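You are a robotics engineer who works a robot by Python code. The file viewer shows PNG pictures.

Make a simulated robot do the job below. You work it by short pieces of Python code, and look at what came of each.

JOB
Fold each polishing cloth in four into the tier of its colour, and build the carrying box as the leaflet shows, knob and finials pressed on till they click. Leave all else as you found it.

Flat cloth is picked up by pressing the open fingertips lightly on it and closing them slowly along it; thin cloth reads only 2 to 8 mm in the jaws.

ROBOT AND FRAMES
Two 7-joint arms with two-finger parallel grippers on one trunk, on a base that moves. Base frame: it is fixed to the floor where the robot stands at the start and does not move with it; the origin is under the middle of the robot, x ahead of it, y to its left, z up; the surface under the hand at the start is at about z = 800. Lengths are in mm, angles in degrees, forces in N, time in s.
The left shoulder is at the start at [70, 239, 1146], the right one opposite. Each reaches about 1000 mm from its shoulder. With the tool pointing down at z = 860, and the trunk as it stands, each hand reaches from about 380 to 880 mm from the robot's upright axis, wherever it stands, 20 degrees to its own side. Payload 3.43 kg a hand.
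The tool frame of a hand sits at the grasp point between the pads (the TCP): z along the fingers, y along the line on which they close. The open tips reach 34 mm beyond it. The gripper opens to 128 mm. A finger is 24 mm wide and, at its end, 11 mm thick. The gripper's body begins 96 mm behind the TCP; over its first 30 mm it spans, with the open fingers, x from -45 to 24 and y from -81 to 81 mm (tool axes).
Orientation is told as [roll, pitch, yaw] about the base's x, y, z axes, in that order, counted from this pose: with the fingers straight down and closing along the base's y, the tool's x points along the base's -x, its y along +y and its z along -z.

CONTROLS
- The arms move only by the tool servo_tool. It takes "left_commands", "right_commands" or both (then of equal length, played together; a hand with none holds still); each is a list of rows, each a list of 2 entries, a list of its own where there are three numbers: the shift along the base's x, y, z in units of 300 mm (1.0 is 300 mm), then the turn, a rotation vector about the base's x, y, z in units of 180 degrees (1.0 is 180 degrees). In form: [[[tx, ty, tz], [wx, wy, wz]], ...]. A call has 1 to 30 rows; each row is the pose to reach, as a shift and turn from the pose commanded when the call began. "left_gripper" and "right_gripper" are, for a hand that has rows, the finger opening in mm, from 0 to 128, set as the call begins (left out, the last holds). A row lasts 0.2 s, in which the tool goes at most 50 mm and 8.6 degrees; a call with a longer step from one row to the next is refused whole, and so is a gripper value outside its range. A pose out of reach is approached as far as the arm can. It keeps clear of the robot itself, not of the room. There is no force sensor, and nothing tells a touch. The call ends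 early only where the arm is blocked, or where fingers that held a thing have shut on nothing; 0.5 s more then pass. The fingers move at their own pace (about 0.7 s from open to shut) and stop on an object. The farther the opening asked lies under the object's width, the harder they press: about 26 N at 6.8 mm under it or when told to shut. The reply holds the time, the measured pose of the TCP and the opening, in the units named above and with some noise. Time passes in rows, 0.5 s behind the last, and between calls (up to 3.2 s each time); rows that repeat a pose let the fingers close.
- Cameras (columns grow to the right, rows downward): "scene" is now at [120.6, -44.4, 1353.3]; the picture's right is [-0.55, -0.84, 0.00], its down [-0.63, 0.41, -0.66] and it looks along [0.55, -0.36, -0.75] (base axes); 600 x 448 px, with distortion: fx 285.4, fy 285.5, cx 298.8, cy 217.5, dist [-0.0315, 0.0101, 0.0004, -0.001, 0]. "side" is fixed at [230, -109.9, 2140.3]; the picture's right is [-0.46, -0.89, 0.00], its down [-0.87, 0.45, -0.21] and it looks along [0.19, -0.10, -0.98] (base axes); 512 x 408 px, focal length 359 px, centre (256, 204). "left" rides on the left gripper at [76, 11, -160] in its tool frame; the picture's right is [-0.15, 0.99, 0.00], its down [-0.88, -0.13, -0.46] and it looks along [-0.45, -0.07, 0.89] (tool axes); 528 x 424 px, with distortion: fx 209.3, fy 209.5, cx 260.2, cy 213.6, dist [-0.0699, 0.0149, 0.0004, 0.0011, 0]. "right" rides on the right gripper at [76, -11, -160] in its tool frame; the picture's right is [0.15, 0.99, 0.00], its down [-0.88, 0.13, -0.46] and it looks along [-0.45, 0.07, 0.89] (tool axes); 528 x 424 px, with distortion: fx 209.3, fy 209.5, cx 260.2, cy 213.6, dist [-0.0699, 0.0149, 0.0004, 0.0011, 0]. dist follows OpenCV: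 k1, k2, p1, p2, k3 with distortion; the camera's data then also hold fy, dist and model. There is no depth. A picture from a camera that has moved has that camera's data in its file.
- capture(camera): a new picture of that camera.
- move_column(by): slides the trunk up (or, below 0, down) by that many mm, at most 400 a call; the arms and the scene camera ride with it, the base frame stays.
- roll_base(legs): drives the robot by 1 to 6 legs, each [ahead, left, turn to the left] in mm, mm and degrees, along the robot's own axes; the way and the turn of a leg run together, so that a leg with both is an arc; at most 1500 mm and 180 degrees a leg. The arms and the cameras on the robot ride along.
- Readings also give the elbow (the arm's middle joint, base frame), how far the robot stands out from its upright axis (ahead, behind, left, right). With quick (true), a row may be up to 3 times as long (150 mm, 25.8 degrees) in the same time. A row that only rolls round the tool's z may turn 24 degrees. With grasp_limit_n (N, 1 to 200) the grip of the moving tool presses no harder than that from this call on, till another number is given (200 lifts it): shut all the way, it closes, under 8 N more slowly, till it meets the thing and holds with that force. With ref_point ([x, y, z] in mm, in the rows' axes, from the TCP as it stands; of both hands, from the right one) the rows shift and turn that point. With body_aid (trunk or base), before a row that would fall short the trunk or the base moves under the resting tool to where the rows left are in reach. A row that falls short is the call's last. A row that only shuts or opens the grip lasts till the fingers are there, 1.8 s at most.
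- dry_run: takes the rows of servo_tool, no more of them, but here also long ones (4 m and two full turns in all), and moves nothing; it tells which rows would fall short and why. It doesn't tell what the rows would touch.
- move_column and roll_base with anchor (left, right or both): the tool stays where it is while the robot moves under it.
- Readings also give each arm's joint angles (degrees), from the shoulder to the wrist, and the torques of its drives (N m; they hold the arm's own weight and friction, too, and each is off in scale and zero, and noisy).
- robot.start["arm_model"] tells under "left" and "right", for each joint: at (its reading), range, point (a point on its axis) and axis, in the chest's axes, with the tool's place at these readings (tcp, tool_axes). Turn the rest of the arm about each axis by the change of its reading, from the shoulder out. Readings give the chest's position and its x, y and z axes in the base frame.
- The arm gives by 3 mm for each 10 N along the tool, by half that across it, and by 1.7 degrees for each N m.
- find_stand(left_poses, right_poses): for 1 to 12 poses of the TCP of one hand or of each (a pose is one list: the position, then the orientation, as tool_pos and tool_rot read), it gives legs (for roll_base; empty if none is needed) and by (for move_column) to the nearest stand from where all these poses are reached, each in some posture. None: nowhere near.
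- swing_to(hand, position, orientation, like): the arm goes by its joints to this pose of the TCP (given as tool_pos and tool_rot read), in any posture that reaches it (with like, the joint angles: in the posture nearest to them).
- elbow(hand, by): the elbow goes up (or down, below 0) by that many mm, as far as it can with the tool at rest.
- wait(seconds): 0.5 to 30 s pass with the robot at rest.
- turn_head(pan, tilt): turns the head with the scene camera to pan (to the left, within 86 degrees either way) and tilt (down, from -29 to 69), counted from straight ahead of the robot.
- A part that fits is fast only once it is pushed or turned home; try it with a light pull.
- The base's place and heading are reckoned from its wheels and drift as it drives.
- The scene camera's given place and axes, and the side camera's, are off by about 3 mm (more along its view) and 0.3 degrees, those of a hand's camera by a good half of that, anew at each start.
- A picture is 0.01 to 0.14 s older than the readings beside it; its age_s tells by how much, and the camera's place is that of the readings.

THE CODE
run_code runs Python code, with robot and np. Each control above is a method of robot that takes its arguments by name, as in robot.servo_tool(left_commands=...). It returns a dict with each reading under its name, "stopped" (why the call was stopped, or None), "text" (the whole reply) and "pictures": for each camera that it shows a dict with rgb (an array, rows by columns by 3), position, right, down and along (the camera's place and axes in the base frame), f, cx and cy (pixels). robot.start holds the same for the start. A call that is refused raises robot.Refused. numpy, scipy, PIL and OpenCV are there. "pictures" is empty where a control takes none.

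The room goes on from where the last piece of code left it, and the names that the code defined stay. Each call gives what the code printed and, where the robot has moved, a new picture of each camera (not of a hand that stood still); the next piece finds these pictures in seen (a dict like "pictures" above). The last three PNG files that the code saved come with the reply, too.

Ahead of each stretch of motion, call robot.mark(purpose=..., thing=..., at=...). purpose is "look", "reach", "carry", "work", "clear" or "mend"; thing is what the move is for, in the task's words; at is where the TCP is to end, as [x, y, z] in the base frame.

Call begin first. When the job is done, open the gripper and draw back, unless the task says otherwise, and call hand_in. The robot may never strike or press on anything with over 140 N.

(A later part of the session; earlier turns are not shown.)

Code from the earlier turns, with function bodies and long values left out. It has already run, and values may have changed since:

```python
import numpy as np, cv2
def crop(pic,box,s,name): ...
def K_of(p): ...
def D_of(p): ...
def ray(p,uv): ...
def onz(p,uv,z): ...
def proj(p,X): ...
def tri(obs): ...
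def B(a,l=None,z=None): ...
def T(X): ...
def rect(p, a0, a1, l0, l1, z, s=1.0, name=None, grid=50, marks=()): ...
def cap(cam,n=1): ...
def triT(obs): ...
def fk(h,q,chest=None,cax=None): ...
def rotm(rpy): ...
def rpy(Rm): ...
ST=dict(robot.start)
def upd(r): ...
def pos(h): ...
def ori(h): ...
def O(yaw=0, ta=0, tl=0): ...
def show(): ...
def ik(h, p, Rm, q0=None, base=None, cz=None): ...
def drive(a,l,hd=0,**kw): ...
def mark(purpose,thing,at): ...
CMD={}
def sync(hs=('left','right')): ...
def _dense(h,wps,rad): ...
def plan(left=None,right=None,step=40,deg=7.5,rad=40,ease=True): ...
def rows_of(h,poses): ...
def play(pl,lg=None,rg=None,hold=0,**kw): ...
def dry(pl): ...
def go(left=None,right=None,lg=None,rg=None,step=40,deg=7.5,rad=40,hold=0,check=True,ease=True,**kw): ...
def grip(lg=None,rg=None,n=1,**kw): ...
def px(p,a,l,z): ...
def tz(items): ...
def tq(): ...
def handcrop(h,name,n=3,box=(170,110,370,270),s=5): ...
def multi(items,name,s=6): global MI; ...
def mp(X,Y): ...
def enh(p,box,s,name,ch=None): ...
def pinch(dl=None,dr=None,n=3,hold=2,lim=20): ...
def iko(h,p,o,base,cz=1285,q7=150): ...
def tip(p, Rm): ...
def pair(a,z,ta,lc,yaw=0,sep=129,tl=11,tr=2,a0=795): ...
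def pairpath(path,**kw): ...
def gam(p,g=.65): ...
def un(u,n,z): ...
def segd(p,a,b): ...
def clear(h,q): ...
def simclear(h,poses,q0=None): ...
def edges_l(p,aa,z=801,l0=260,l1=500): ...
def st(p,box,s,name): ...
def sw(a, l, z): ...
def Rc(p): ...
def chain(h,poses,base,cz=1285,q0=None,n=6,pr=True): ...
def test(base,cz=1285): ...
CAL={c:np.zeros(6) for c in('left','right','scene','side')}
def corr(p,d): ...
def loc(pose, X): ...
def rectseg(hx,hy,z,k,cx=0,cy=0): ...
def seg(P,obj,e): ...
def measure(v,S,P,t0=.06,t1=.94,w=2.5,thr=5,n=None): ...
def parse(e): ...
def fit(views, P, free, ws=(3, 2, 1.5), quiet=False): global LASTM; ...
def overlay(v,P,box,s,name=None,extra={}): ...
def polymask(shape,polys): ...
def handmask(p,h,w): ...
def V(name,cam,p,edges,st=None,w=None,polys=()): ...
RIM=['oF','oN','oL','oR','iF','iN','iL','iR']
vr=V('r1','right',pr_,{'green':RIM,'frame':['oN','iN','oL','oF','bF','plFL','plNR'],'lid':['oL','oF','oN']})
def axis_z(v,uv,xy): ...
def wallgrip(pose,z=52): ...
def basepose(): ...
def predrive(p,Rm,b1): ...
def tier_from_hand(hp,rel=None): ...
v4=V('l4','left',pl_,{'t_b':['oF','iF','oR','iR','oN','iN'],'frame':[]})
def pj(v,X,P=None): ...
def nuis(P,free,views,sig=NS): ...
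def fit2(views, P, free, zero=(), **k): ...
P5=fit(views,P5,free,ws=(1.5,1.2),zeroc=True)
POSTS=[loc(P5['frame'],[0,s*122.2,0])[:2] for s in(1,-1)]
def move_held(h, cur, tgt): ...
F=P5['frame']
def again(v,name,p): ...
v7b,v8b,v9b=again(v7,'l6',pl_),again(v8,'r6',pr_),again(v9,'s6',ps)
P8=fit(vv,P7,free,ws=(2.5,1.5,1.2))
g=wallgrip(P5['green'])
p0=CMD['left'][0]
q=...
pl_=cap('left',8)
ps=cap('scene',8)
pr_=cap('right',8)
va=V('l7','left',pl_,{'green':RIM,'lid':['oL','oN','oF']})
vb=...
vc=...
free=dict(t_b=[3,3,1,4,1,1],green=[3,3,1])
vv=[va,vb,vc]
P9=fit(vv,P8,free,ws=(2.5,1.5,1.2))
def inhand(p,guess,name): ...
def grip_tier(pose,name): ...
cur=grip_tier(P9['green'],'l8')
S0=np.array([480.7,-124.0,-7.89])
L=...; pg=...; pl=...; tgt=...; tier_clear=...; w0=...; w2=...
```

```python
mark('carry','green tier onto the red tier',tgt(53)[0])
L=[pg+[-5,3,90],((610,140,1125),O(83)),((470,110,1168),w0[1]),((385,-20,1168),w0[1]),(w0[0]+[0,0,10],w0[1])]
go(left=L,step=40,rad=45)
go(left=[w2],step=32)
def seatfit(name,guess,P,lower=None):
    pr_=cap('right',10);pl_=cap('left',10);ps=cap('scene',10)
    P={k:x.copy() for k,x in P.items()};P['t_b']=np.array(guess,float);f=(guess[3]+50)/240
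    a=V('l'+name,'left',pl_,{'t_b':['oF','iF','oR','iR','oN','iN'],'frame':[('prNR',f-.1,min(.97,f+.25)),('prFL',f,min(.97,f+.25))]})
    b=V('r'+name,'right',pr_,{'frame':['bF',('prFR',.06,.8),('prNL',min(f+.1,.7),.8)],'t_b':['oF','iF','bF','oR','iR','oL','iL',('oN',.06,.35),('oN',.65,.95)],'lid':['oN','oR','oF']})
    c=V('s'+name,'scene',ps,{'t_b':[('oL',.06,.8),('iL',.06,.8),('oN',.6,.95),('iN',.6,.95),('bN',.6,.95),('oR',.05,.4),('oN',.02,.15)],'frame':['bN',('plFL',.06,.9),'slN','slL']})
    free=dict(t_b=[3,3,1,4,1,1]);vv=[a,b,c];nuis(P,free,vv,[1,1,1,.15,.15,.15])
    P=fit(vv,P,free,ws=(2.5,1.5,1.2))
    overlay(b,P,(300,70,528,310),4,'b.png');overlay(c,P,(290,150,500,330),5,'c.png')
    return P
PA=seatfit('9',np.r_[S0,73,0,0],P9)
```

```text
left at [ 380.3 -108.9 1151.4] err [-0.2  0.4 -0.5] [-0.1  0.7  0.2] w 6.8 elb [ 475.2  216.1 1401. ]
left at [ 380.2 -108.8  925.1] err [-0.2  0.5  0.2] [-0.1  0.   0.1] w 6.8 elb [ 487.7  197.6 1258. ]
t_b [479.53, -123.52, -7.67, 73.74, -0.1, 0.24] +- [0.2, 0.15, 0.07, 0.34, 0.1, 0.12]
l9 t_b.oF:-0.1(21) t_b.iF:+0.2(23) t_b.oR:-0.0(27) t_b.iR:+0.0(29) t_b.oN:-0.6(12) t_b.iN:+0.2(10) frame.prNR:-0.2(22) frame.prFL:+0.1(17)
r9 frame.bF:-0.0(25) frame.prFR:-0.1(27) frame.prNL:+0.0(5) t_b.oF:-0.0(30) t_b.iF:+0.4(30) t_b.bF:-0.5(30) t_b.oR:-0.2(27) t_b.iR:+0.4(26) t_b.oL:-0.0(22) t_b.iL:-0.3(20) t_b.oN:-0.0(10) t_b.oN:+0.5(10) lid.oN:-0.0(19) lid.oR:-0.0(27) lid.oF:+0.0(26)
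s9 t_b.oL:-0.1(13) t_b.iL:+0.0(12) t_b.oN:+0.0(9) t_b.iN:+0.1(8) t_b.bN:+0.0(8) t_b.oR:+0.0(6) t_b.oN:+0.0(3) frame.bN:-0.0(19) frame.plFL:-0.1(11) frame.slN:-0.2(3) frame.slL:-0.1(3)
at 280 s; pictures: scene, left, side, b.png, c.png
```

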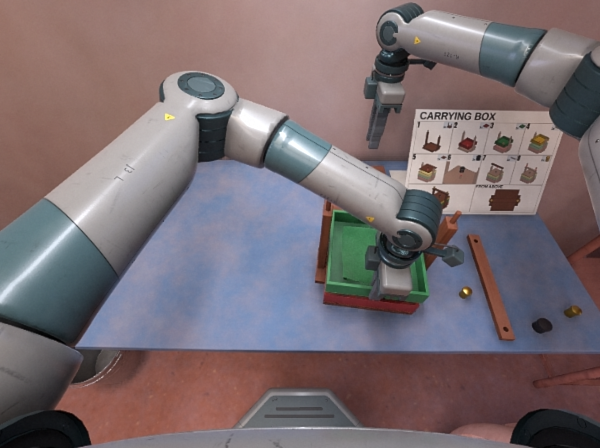

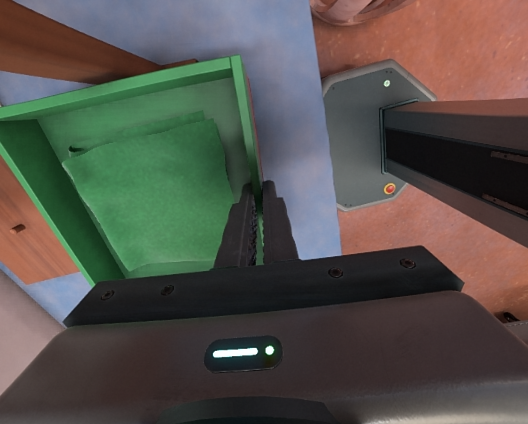

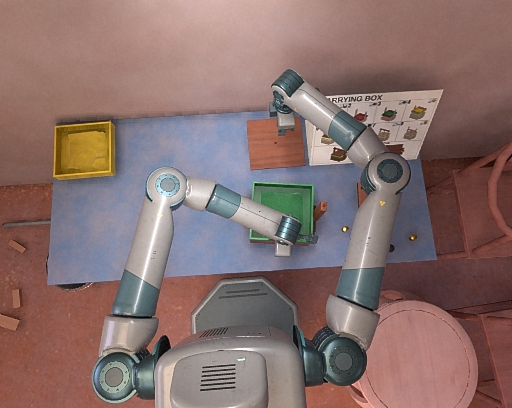

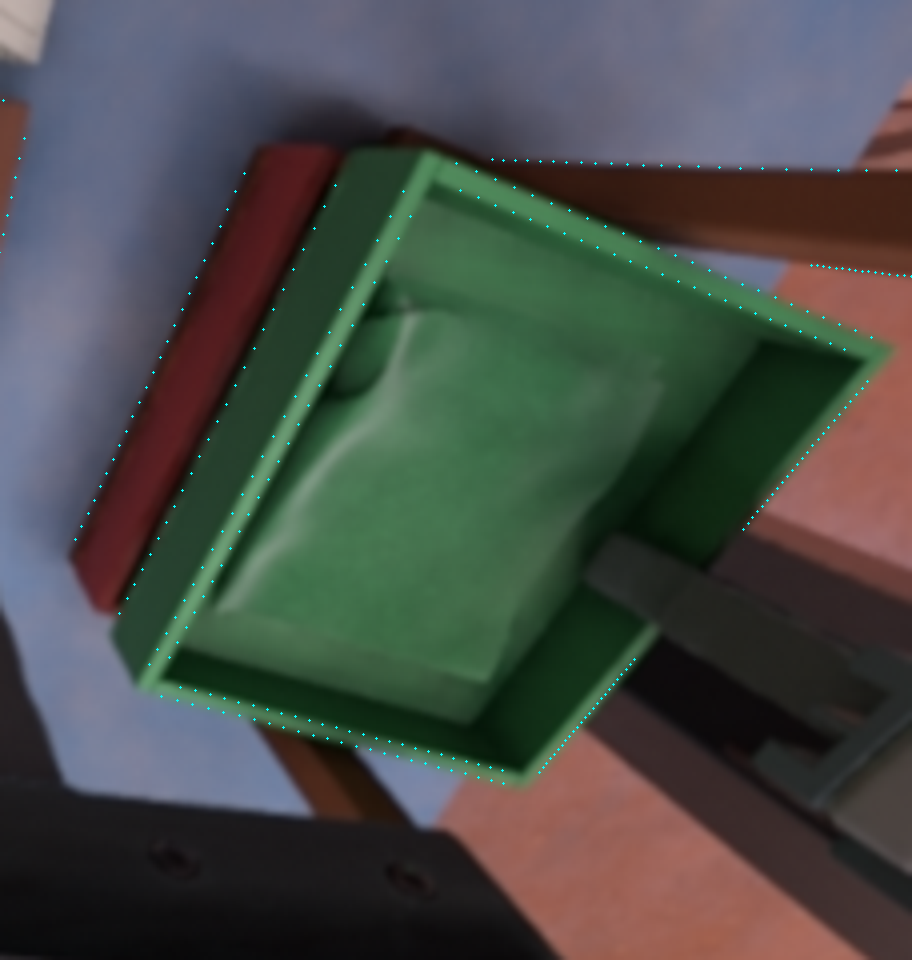

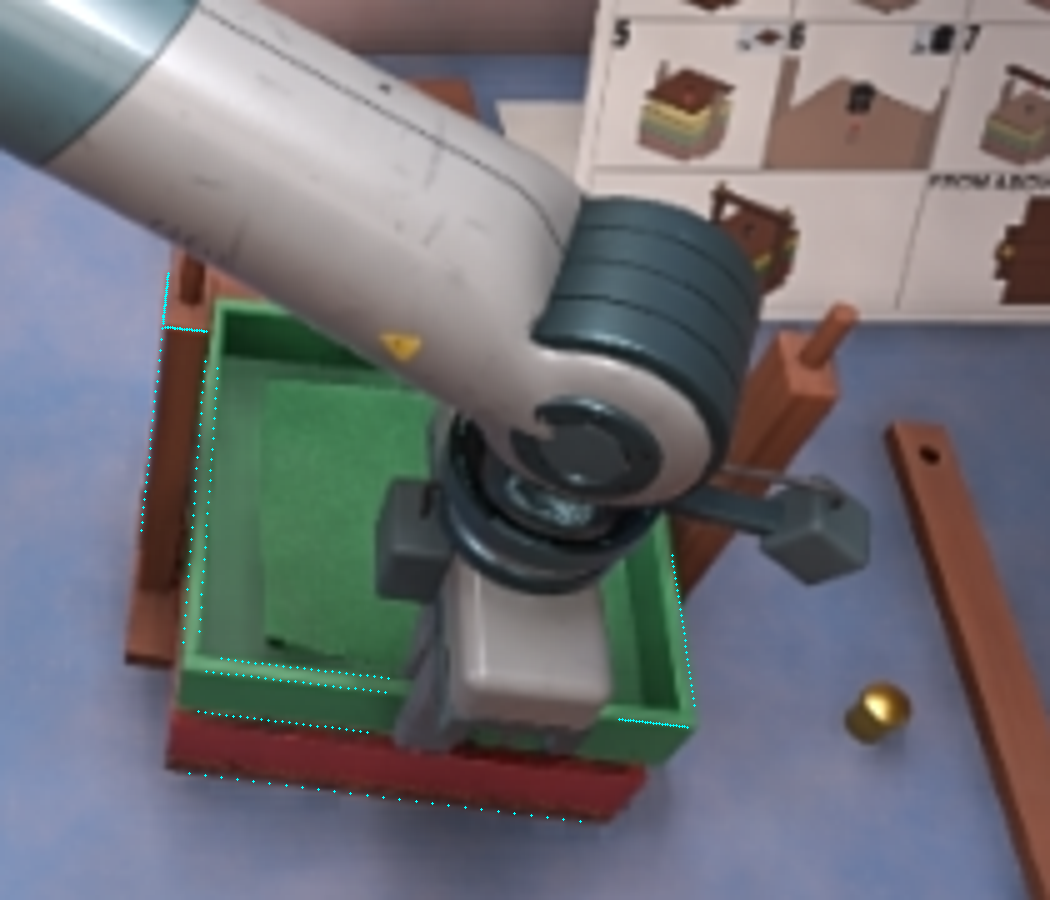

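```python
cur=PA['t_b'].copy();S0=np.array([480.6,-124.0,-7.87])
go(left=[move_held('left',cur,np.r_[S0,63,cur[4:]*.5]),move_held('left',cur,np.r_[S0,52,cur[4:]*.5])],step=6,rad=2);tq()
PB=seatfit('10',np.r_[S0,53,0,0],PA)
```

```text
left at [ 381.6 -108.6  906. ] err [0.1 0.8 3. ] [-0.1 -0.1  0.2] w 6.8 elb [ 486.7  195.  1249. ]
tq L [23.81, -2.15, 7.94, 0.63, 0.04, 0.15, -0.14] R [24.47, -1.06, 9.17, -1.83, -0.07, 0.01, 0.03]
t_b [481.02, -123.29, -7.74, 55.08, 0.06, 0.09] +- [0.21, 0.16, 0.07, 0.35, 0.11, 0.13]
l10 t_b.oF:-0.2(21) t_b.iF:+0.2(23) t_b.oR:-0.1(27) t_b.iR:+0.0(29) t_b.oN:-0.7(12) t_b.iN:+0.2(9) frame.prNR:-0.2(22) frame.prFL:+0.1(18)
r10 frame.bF:-0.1(25) frame.prFR:-0.0(27) frame.prNL:-0.0(9) t_b.oF:-0.1(30) t_b.iF:+0.3(29) t_b.bF:-0.3(28) t_b.oR:-0.2(26) t_b.iR:+0.4(24) t_b.oL:-0.1(19) t_b.iL:-0.3(20) t_b.oN:-0.0(9) t_b.oN:+0.4(9) lid.oN:-0.1(19) lid.oR:-0.1(27) lid.oF:-0.0(26)
s10 t_b.oL:-0.1(13) t_b.iL:+0.1(12) t_b.oN:-0.0(8) t_b.iN:+0.0(8) t_b.bN:+0.1(8) t_b.oR:+0.0(6) t_b.oN:+0.1(3) frame.bN:-0.0(19) frame.plFL:-0.0(11) frame.slN:+0.0(3) frame.slL:+0.1(3)
at 281 s; pictures: scene, left, side, b.png, c.png
```

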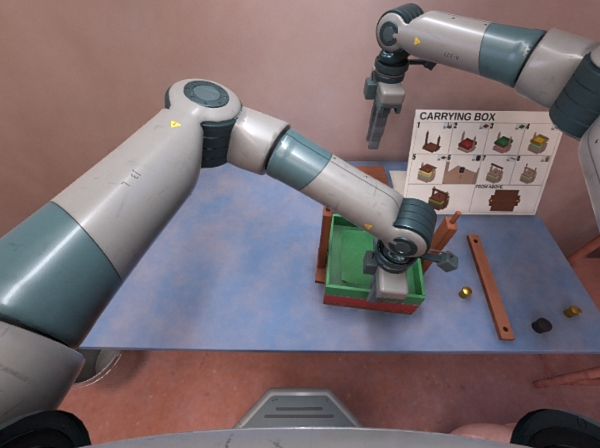

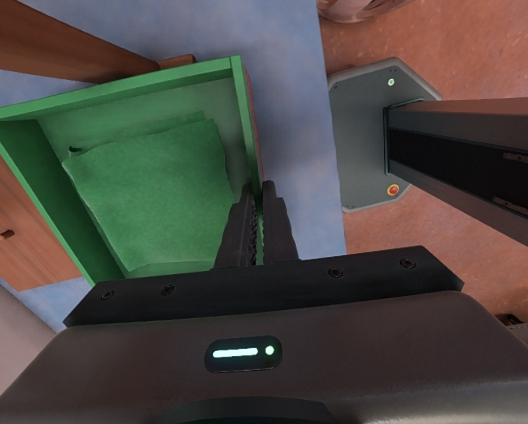

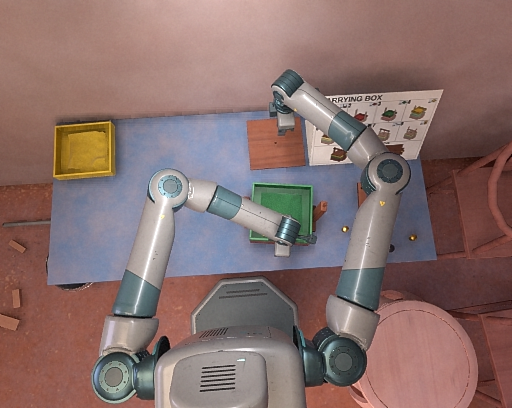

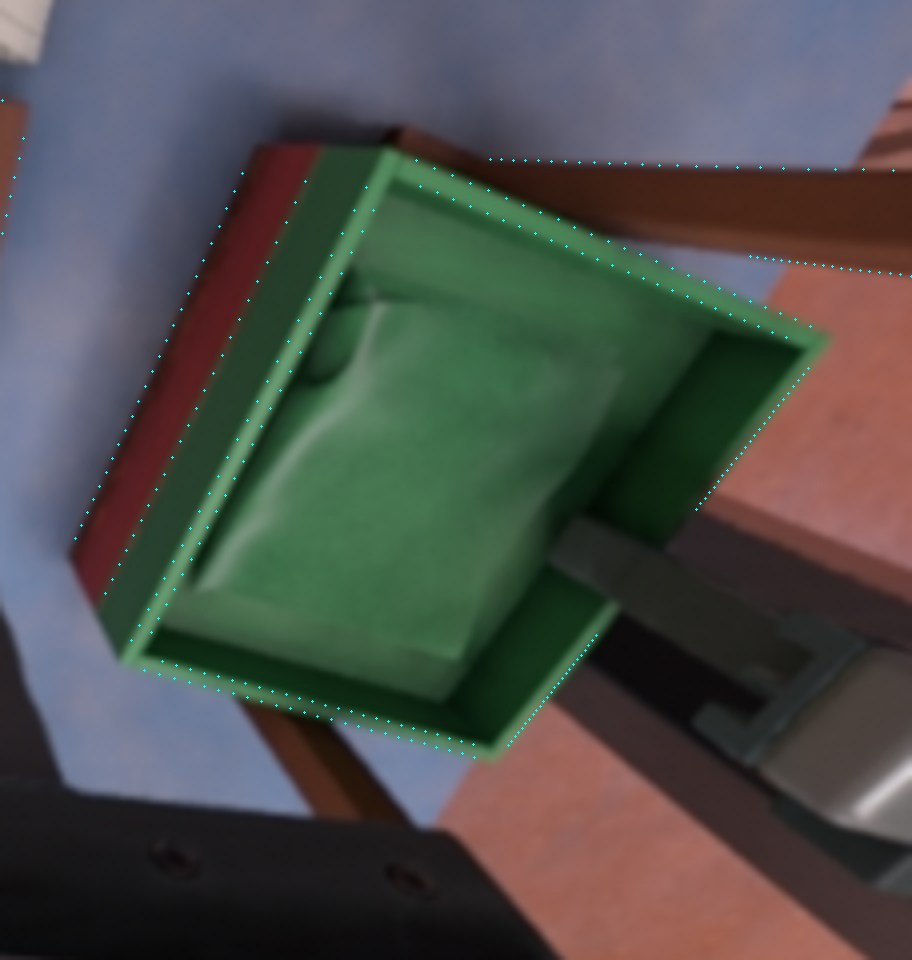

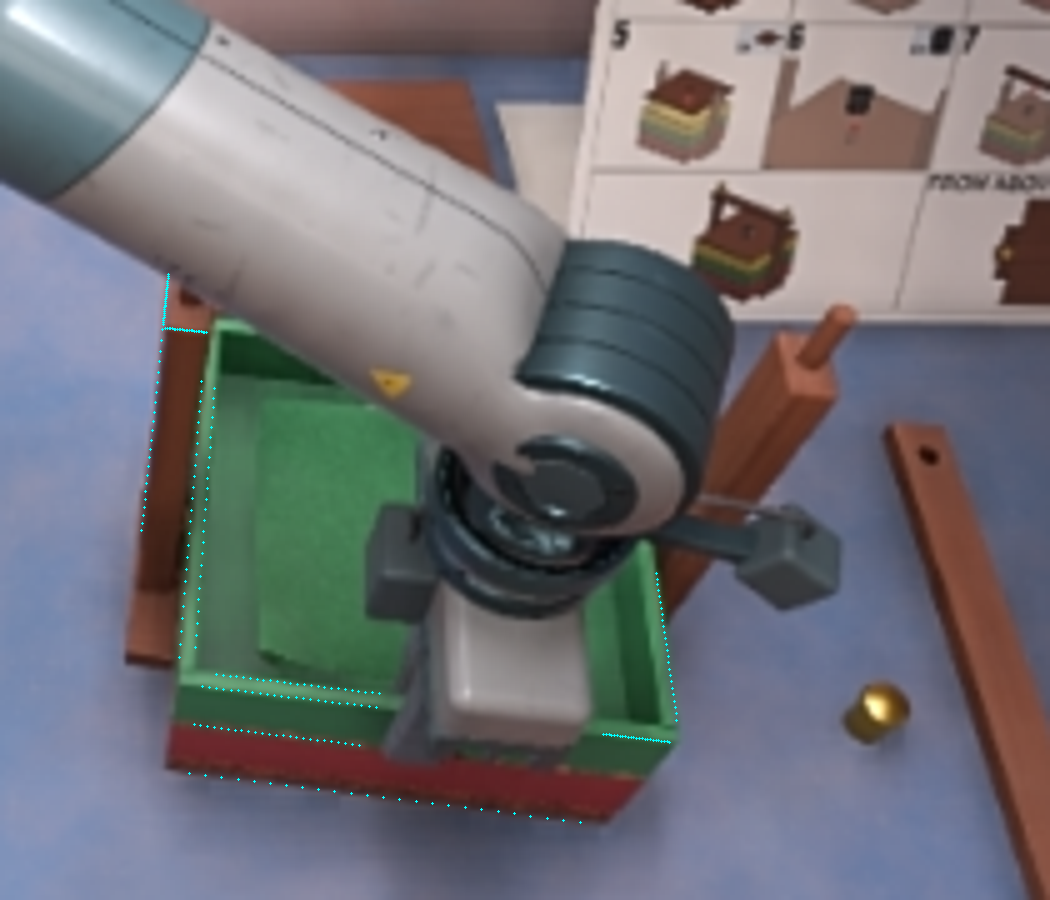

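```python
g=wallgrip(P5['yellow']);p0=CMD['left'][0]
L=[p0+[0,0,60],(368,-30,1030),(450,150,1030),((660,560,965),g[1]),(g[0]+[0,0,50],g[1])]
pl=plan(left=L,step=44,rad=45);print(dry(pl))
q=np.array(ST['left_joint angles']);cl=[]
for p_,R__ in pl['left']:
    q,e,pts=ik('left',p_,R__,q0=q);cl.append(clear('left',q)[0][0])
print(cl)
assert min(cl)>20
mark('reach','yellow tier',g[0])
play(pl,lg=20)
pl_=cap('left',8);ps=cap('scene',8);pr_=cap('right',8)
va=V('l11','left',pl_,{'yellow':RIM})
vb=V('r11','right',pr_,{'frame':['bF',('prFR',.06,.8),('prNL',.55,.8)],'t_b':['oF','iF','bF','oR','iR','oL','iL','oN','iN'],'lid':['oN','oR','oF']})
vc=V('s11','scene',ps,{'t_b':['oL','iL','oN','iN','bN','oR','iR','oF','iF'],'frame':['bN','plFL','slN','slL',('prNR',.5,.9),('prFL',.6,.95),'srN','srL']})
free=dict(t_b=[3,3,1,4,1,1],yellow=[3,3,1]);vv=[va,vb,vc];nuis(PB,free,vv,[1,1,1,.15,.15,.15])
PC=fit(vv,PB,free,ws=(2.5,1.5,1.2))
overlay(va,PC,(0,0,300,290),4,'a.png');overlay(vc,PC,(290,170,490,330),6,'c.png')
```

```text
every row is in reach
[60, 61, 48, 47, 44, 49, 71, 99, 129, 146, 167, 194, 226, 261, 297, 336, 375, 415, 455, 487, 485, 481]
left at [697.1 606.3 901.6] err [ 0.3  1.  -0.4] [-0.1 -0.   0. ] w 19.8 elb [ 369.9  603.6 1247. ]
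t_b [480.48, -123.09, -7.84, 54.89, 0.03, 0.14] +- [0.22, 0.17, 0.08, 0.32, 0.15, 0.12]
yellow [796.52, 605.51, 0.66] +- [1.06, 1.05, 0.16]
l11 yellow.oF:-0.2(30) yellow.oN:+0.7(26) yellow.oR:-0.0(30) yellow.iF:+0.2(30) yellow.iN:-0.3(30) yellow.iR:+0.0(30)
r11 frame.bF:+0.0(25) frame.prFR:-0.0(27) frame.prNL:-0.0(8) t_b.oF:-0.1(30) t_b.iF:+0.4(29) t_b.bF:-0.2(28) t_b.oR:-0.2(26) t_b.iR:+0.3(24) t_b.oL:+0.1(20) t_b.iL:-0.2(20) t_b.oN:+0.5(30) t_b.iN:-0.2(28) lid.oN:-0.0(19) lid.oR:-0.0(27) lid.oF:-0.0(26)
s11 t_b.oL:-0.3(16) t_b.iL:-0.0(15) t_b.oN:-0.1(22) t_b.iN:-0.0(20) t_b.bN:-0.1(21) t_b.oR:-0.0(17) t_b.iR:+0.2(15) t_b.oF:-0.2(16) t_b.iF:+0.2(17) frame.bN:+0.0(19) frame.plFL:-0.0(12) frame.slN:+0.1(3) frame.slL:+0.3(3) frame.prNR:-0.0(6) frame.prFL:-0.1(5) frame.srN:-0.0(3) frame.srL:-0.1(3)
at 287 s; pictures: scene, left, side, a.png, c.png
```

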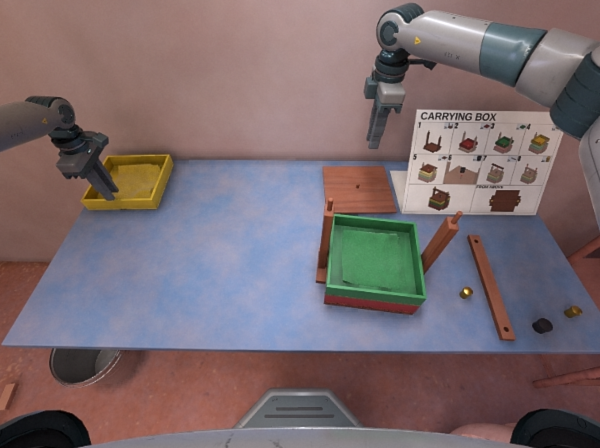

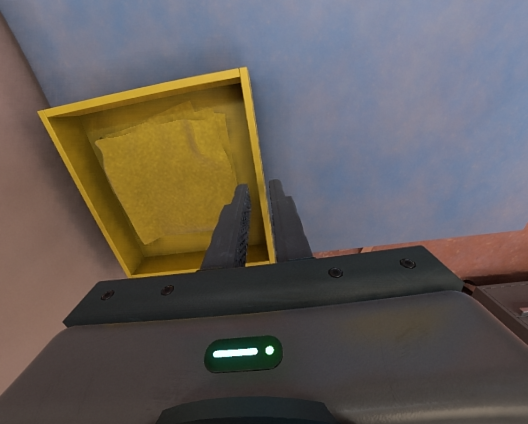

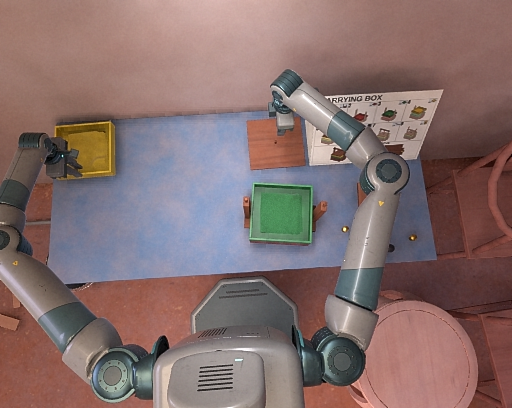

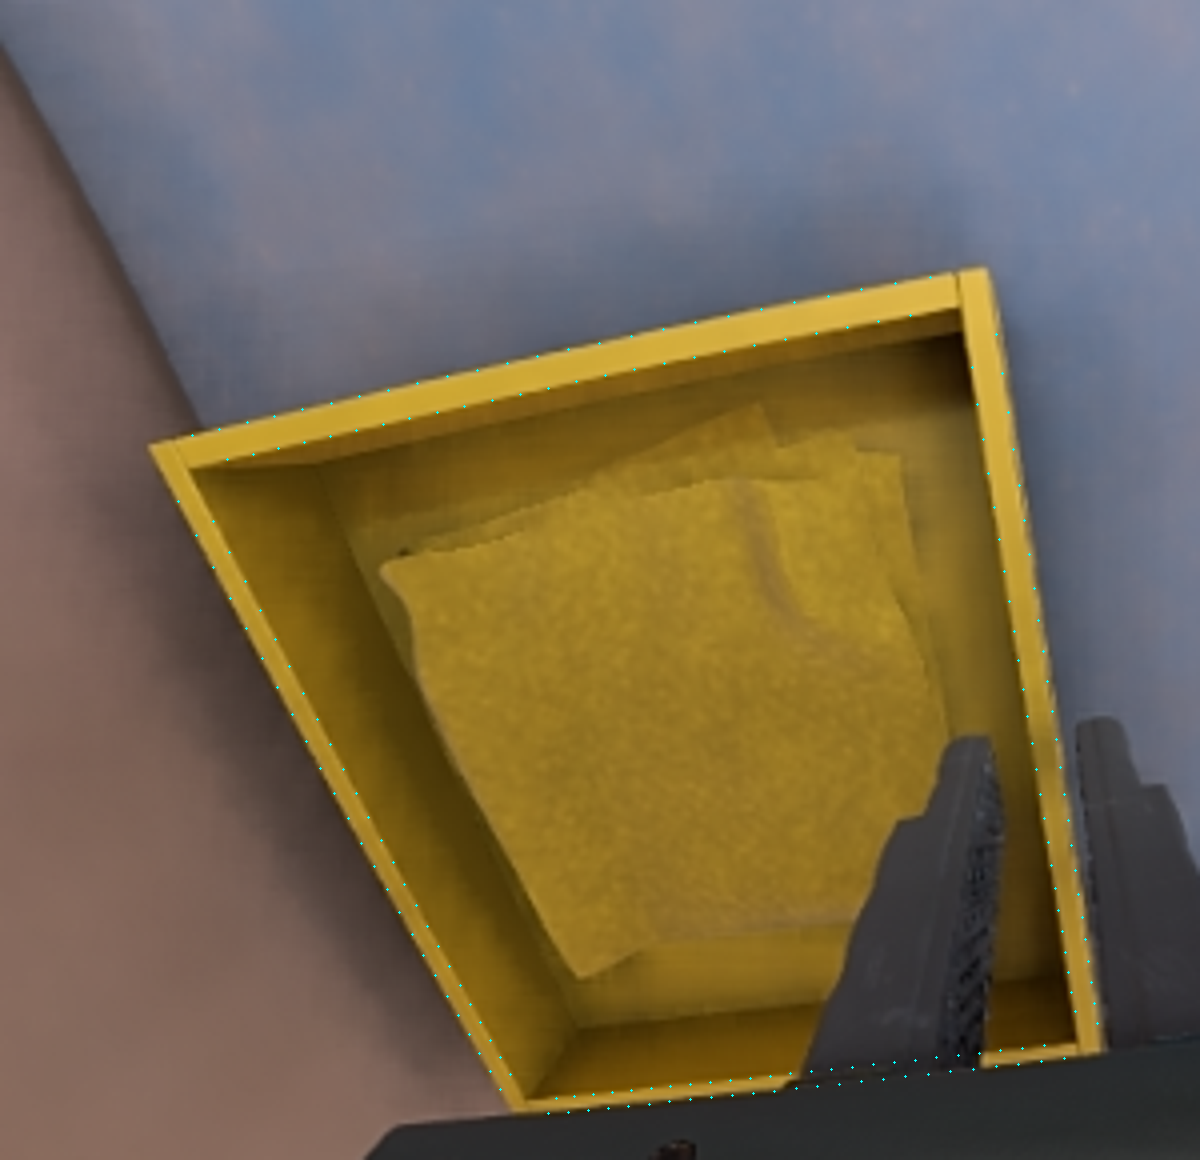

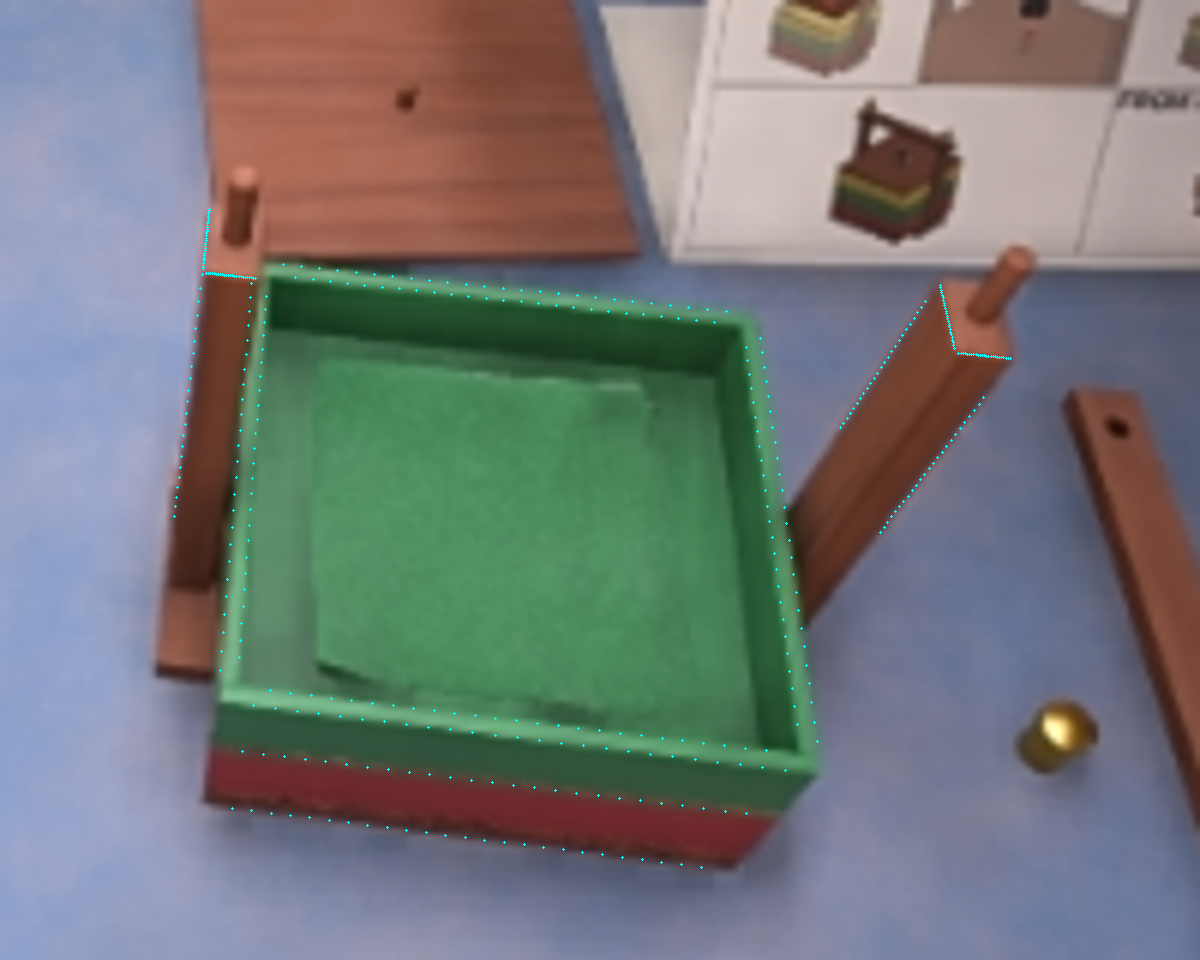

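```python
rect(corr(pl_,CAL['left']),680,910,490,730,814,4,'y.png')
cur=grip_tier(PC['yellow'],'l12');print(cur,ST['left_gripper_width'])
S0=np.array([480.5,-123.5,-7.85])
assert 5<ST['left_gripper_width']<8
tgt=lambda dz,c=cur:move_held('left',c,np.r_[S0,dz,0,0])
w0=tgt(300);w2=tgt(117);pg=CMD['left'][0]
L=[pg+[-8,-5,70],((540,300,1130),O(85)),((410,20,1168),w0[1]),w0]
pl=plan(left=L,step=42,rad=70);print(dry(pl));tc=tier_clear(pl,CMD['left'],cur);print(tc)
assert min(t[1] for t in tc)>22 and min(t[2] for t in tc)>30
mark('carry','yellow tier onto the green tier',tgt(99)[0])
play(pl)
go(left=[w2],step=32)
PD=seatfit('13',np.r_[S0,117,0,0],PC)
```

```text
left at [697.3 604.9 851.5] err [ 0.2  0.6 -0.5] [-0.2 -0.   0. ] w 19.8 elb [ 378.2  589.8 1218. ]
left at [697.3 605.3 851.4] err [ 0.2  0.9 -0.6] [-0.2  0.1  0. ] w 6.5 elb [ 378.2  589.8 1218. ]
t_a [798.55, 605.72, 0.64, 0.0, 0.0, 0.0] +- [0.08, 0.05, 0.06, 0.0, 0.0, 0.0]
l12 t_a.oF:-0.6(21) t_a.iF:-0.1(23) t_a.oR:-0.1(27) t_a.iR:+0.0(29) t_a.oN:+0.3(11) t_a.iN:+0.1(11)
[798.3 604.8   0.6   0.6   0.    0. ] 6.5
every row is in reach
[((796, 603, 823), 531, 631), ((790, 597, 863), 519, 610), ((776, 570, 891), 488, 575), ((761, 538, 912), 453, 537), ((745, 506, 934), 418, 499), ((729, 474, 955), 383, 461), ((714, 441, 977), 348, 422), ((698, 409, 999), 314, 384), ((683, 377, 1020), 279, 345), ((667, 345, 1042), 245, 306), ((651, 311, 1062), 212, 267), ((634, 276, 1076), 178, 227), ((617, 239, 1085), 140, 188), ((600, 202, 1090), 103, 152), ((583, 164, 1095), 67, 119), ((566, 126, 1100), 35, 95), ((548, 89, 1105), 28, 65), ((531, 51, 1110), 33, 45), ((516, 13, 1113), 36, 52), ((503, -26, 1112), 35, 59), ((494, -66, 1107), 30, 63), ((485, -106, 1102), 25, 67), ((480, -123, 1100), 26, 69)]
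left at [ 380.  -110.5 1151.8] err [-0.4 -1.5  0.4] [-0.   0.4  0. ] w 6.8 elb [ 456.7  213.5 1452. ]
left at [ 380.1 -108.2  968.4] err [-0.2  0.8  0. ] [-0.1  0.2  0. ] w 6.8 elb [ 480.4  184.5 1345. ]
t_b [479.16, -122.22, -7.79, 117.46, 0.14, 0.59] +- [0.19, 0.15, 0.07, 0.33, 0.11, 0.11]
l13 t_b.oF:-0.2(21) t_b.iF:+0.2(23) t_b.oR:-0.0(27) t_b.iR:+0.0(29) t_b.oN:-0.2(12) t_b.iN:+0.1(11) frame.prNR:-0.2(23) frame.prFL:+0.2(11)
r13 frame.bF:-0.0(25) frame.prFR:-0.0(27) t_b.oF:-0.1(30) t_b.iF:+0.4(30) t_b.bF:-0.7(30) t_b.oR:-0.4(21) t_b.iR:+0.3(22) t_b.oL:+0.1(8) t_b.iL:-0.4(13) t_b.oN:-0.5(3) t_b.oN:+0.3(12) lid.oN:-0.0(19) lid.oR:-0.0(27) lid.oF:+0.0(26)
s13 t_b.oL:-0.0(14) t_b.iL:+0.0(13) t_b.oN:+0.1(9) t_b.iN:-0.0(9) t_b.bN:+0.1(9) t_b.oR:+0.0(7) t_b.oN:-0.1(3) frame.bN:-0.1(19) frame.plFL:+0.0(11) frame.slN:-0.0(3) frame.slL:-0.1(3)
at 297 s; pictures: scene, left, side, y.png, b.png, c.png
```

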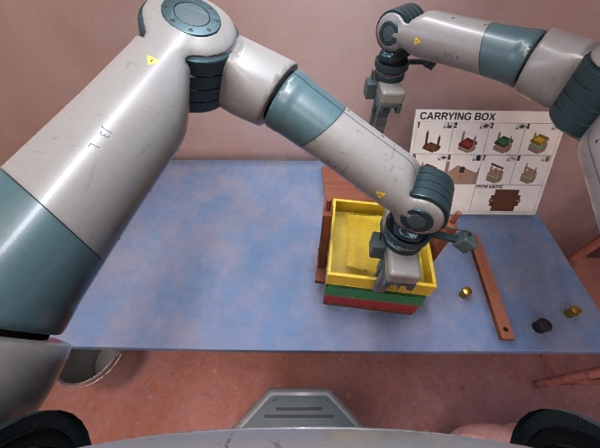

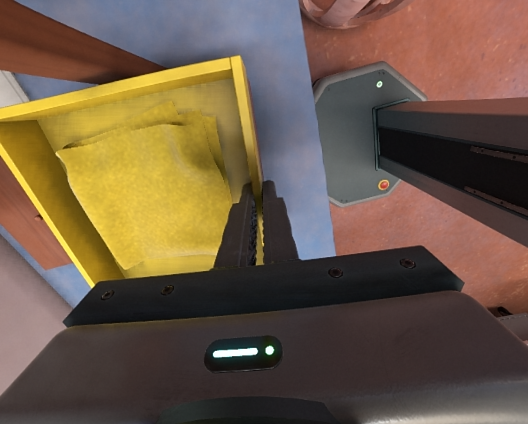

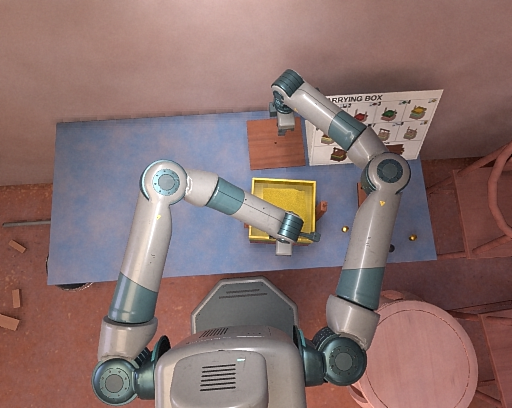

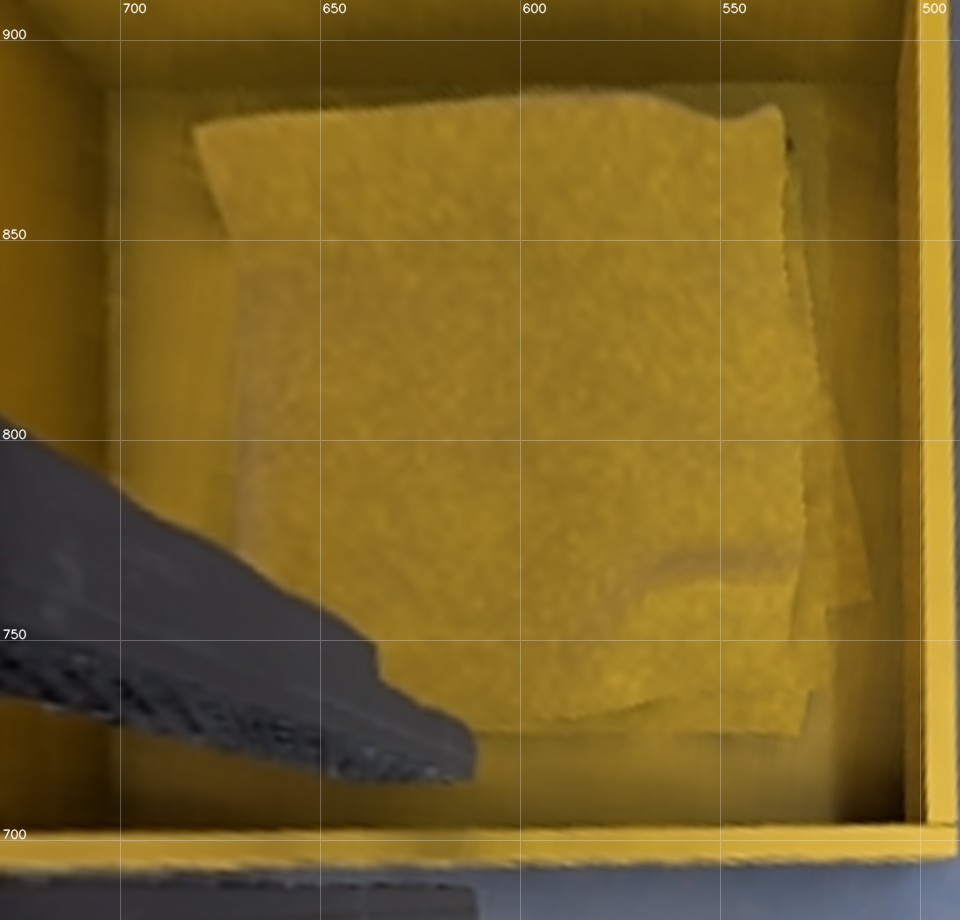

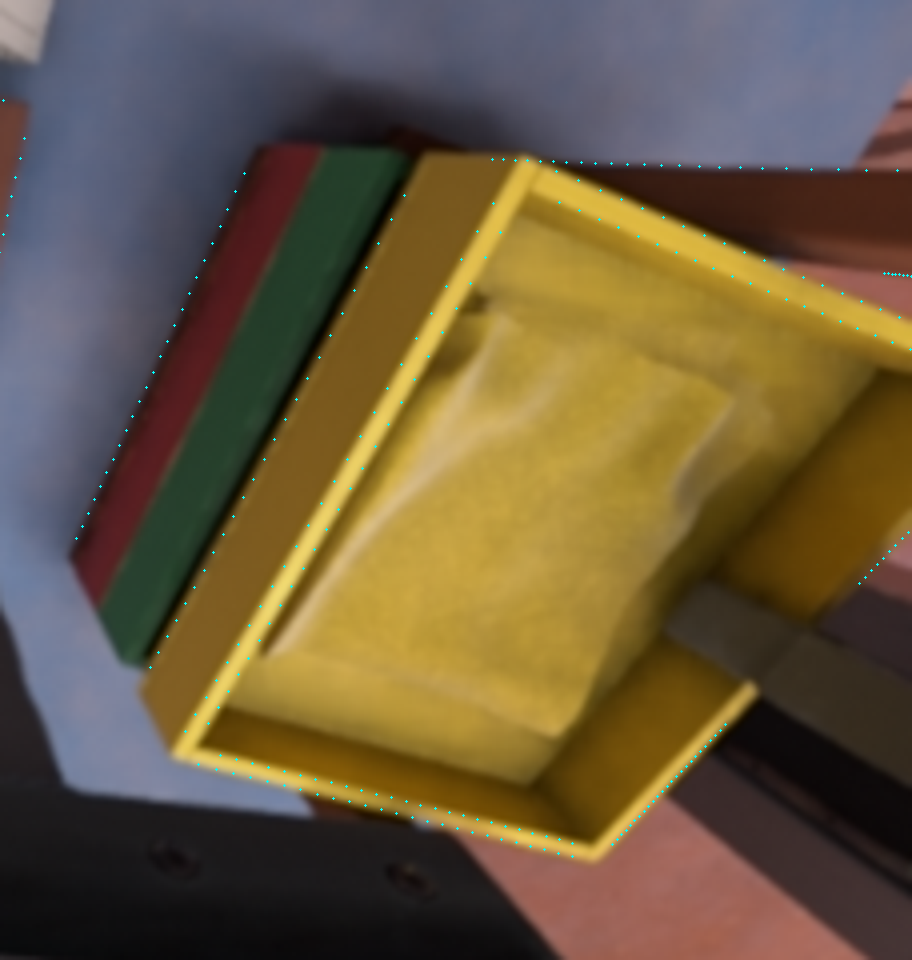

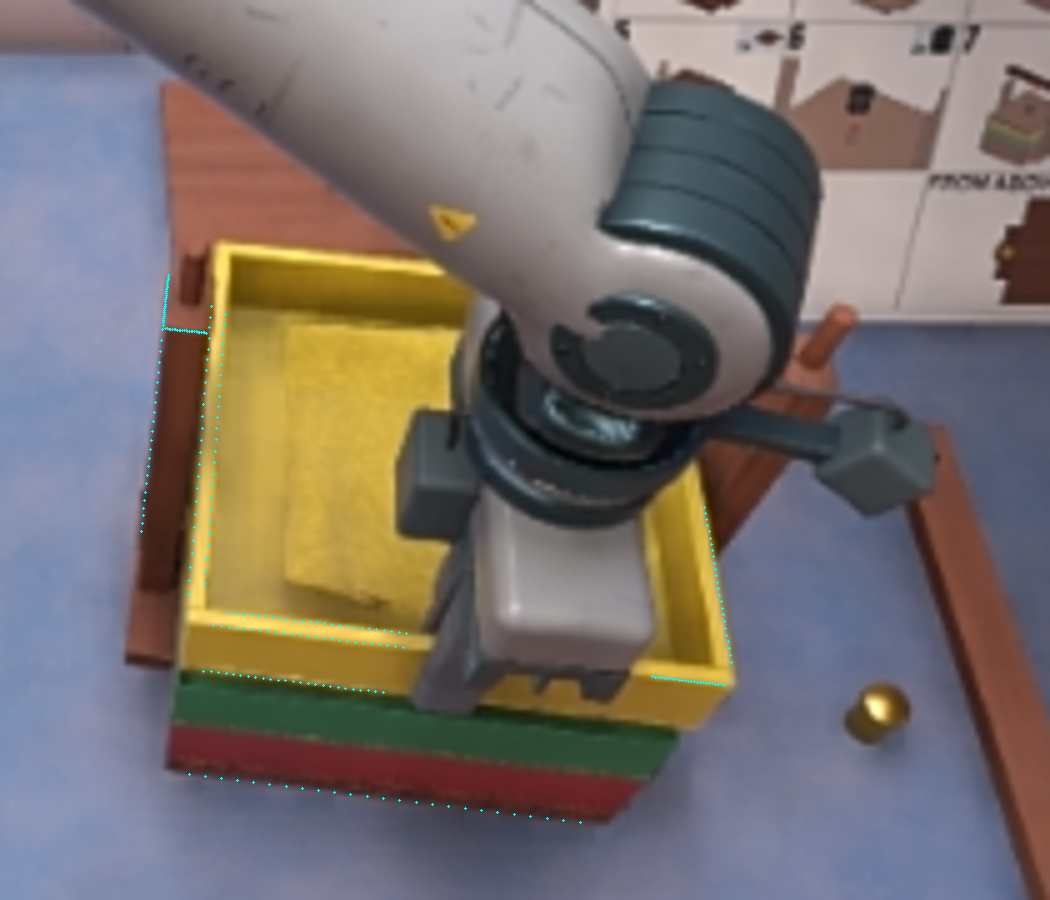

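```python
cur=PD['t_b'].copy();S0=np.array([480.3,-123.3,-7.84])
go(left=[move_held('left',cur,np.r_[S0,108,cur[4:]*.4]),move_held('left',cur,np.r_[S0,97.5,cur[4:]*.4])],step=6,rad=2);tq()
PE=seatfit('14',np.r_[S0,99,0,0],PD)
```

```text
left at [ 380.8 -109.5  949.5] err [-0.4  0.3  1.7] [0.  0.2 0.1] w 6.8 elb [ 480.6  179.2 1332. ]
tq L [24.57, 2.37, 9.12, -0.07, -0.29, -0.01, -0.16] R [25.69, -0.7, 8.93, -1.59, -0.16, -0.03, 0.14]
t_b [480.19, -123.52, -7.76, 99.26, 0.07, 0.17] +- [0.2, 0.15, 0.07, 0.33, 0.1, 0.11]
l14 t_b.oF:-0.2(21) t_b.iF:+0.2(23) t_b.oR:-0.0(27) t_b.iR:+0.0(29) t_b.oN:-0.3(12) t_b.iN:+0.1(11) frame.prNR:-0.2(23) frame.prFL:+0.2(18)
r14 frame.bF:-0.1(25) frame.prFR:-0.1(27) t_b.oF:-0.1(30) t_b.iF:+0.4(30) t_b.bF:-0.8(30) t_b.oR:-0.4(24) t_b.iR:+0.3(24) t_b.oL:+0.0(21) t_b.iL:-0.4(21) t_b.oN:-0.2(6) t_b.oN:+0.3(11) lid.oN:-0.0(19) lid.oR:+0.0(27) lid.oF:+0.0(26)
s14 t_b.oL:+0.1(13) t_b.iL:-0.1(13) t_b.oN:-0.0(9) t_b.iN:-0.1(8) t_b.bN:+0.2(8) t_b.oR:-0.0(7) t_b.oN:+0.0(3) frame.bN:-0.1(19) frame.plFL:+0.1(11) frame.slN:-0.1(3) frame.slL:-0.1(3)
at 298 s; pictures: scene, left, side, b.png, c.png
```

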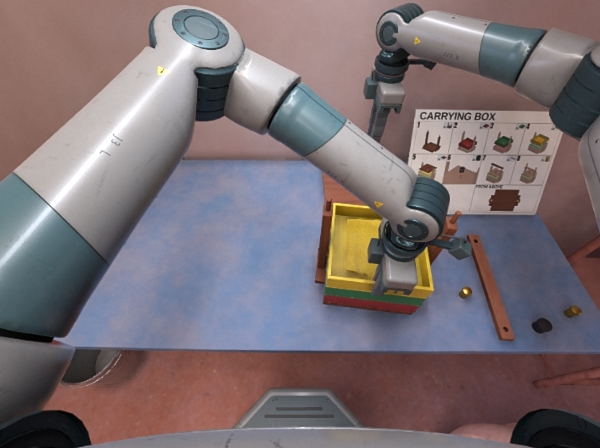

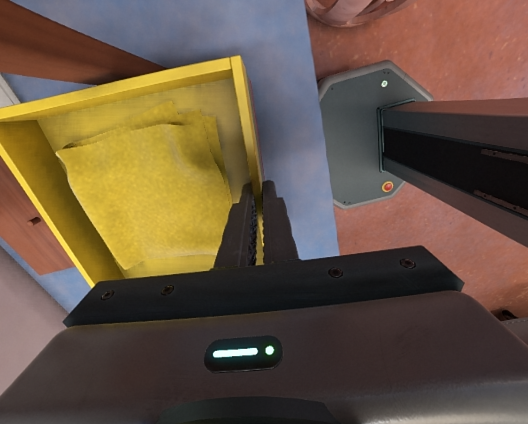

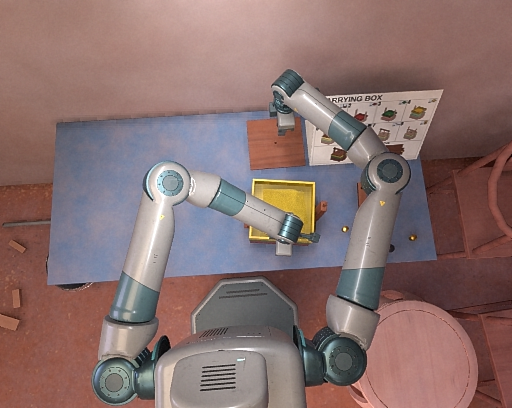

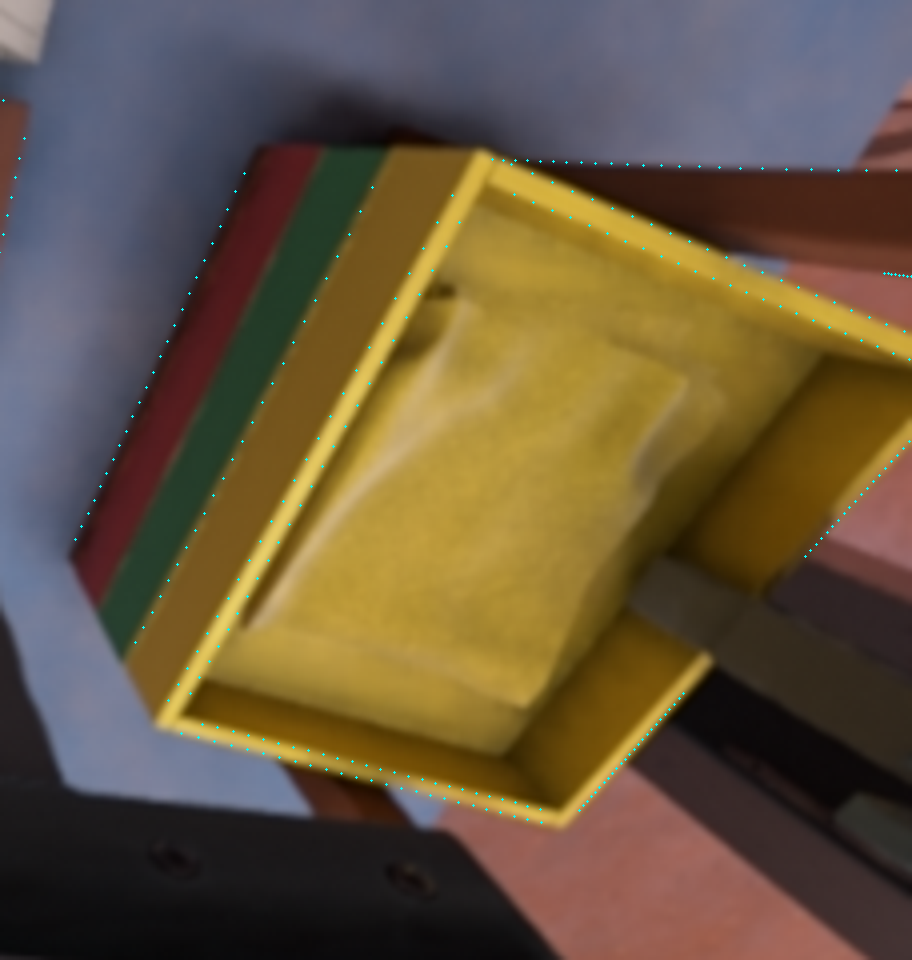

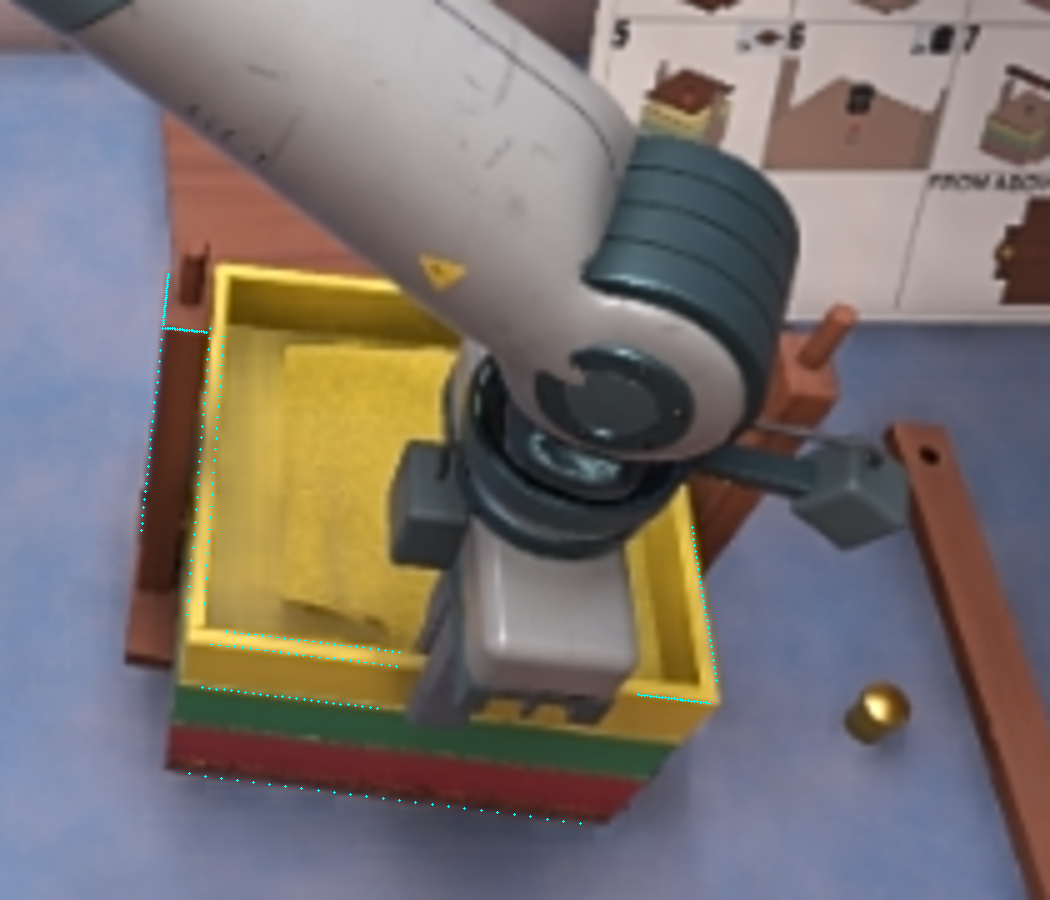

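```python
ps=cap('scene',12);pr_=cap('right',12)
multi([(vr['p'],(225,35,255,65)),(pr_,(225,135,255,165)),(v8b['p'],(460,25,515,65))],'a.png',s=14)
multi([(ps,(450,275,480,305)),(ps,(525,295,590,345))],'b.png',s=14)
multi([(v4['p'],(195,5,225,35))],'c.png',s=14)
for z in (12,20,24,28): print(z,pj(vr,loc(P5['lid'],[0,0,z]),P5),pj(v8b,loc(P5['lid'],[0,0,z]),P8))
```

```text
12 [239.  51.] [239.7 150.1]
20 [238.6  49.8] [239.3 150.9]
24 [238.3  49.2] [239.1 151.4]
28 [238.1  48.5] [238.9 151.8]
at 298 s; pictures: a.png, b.png, c.png
```

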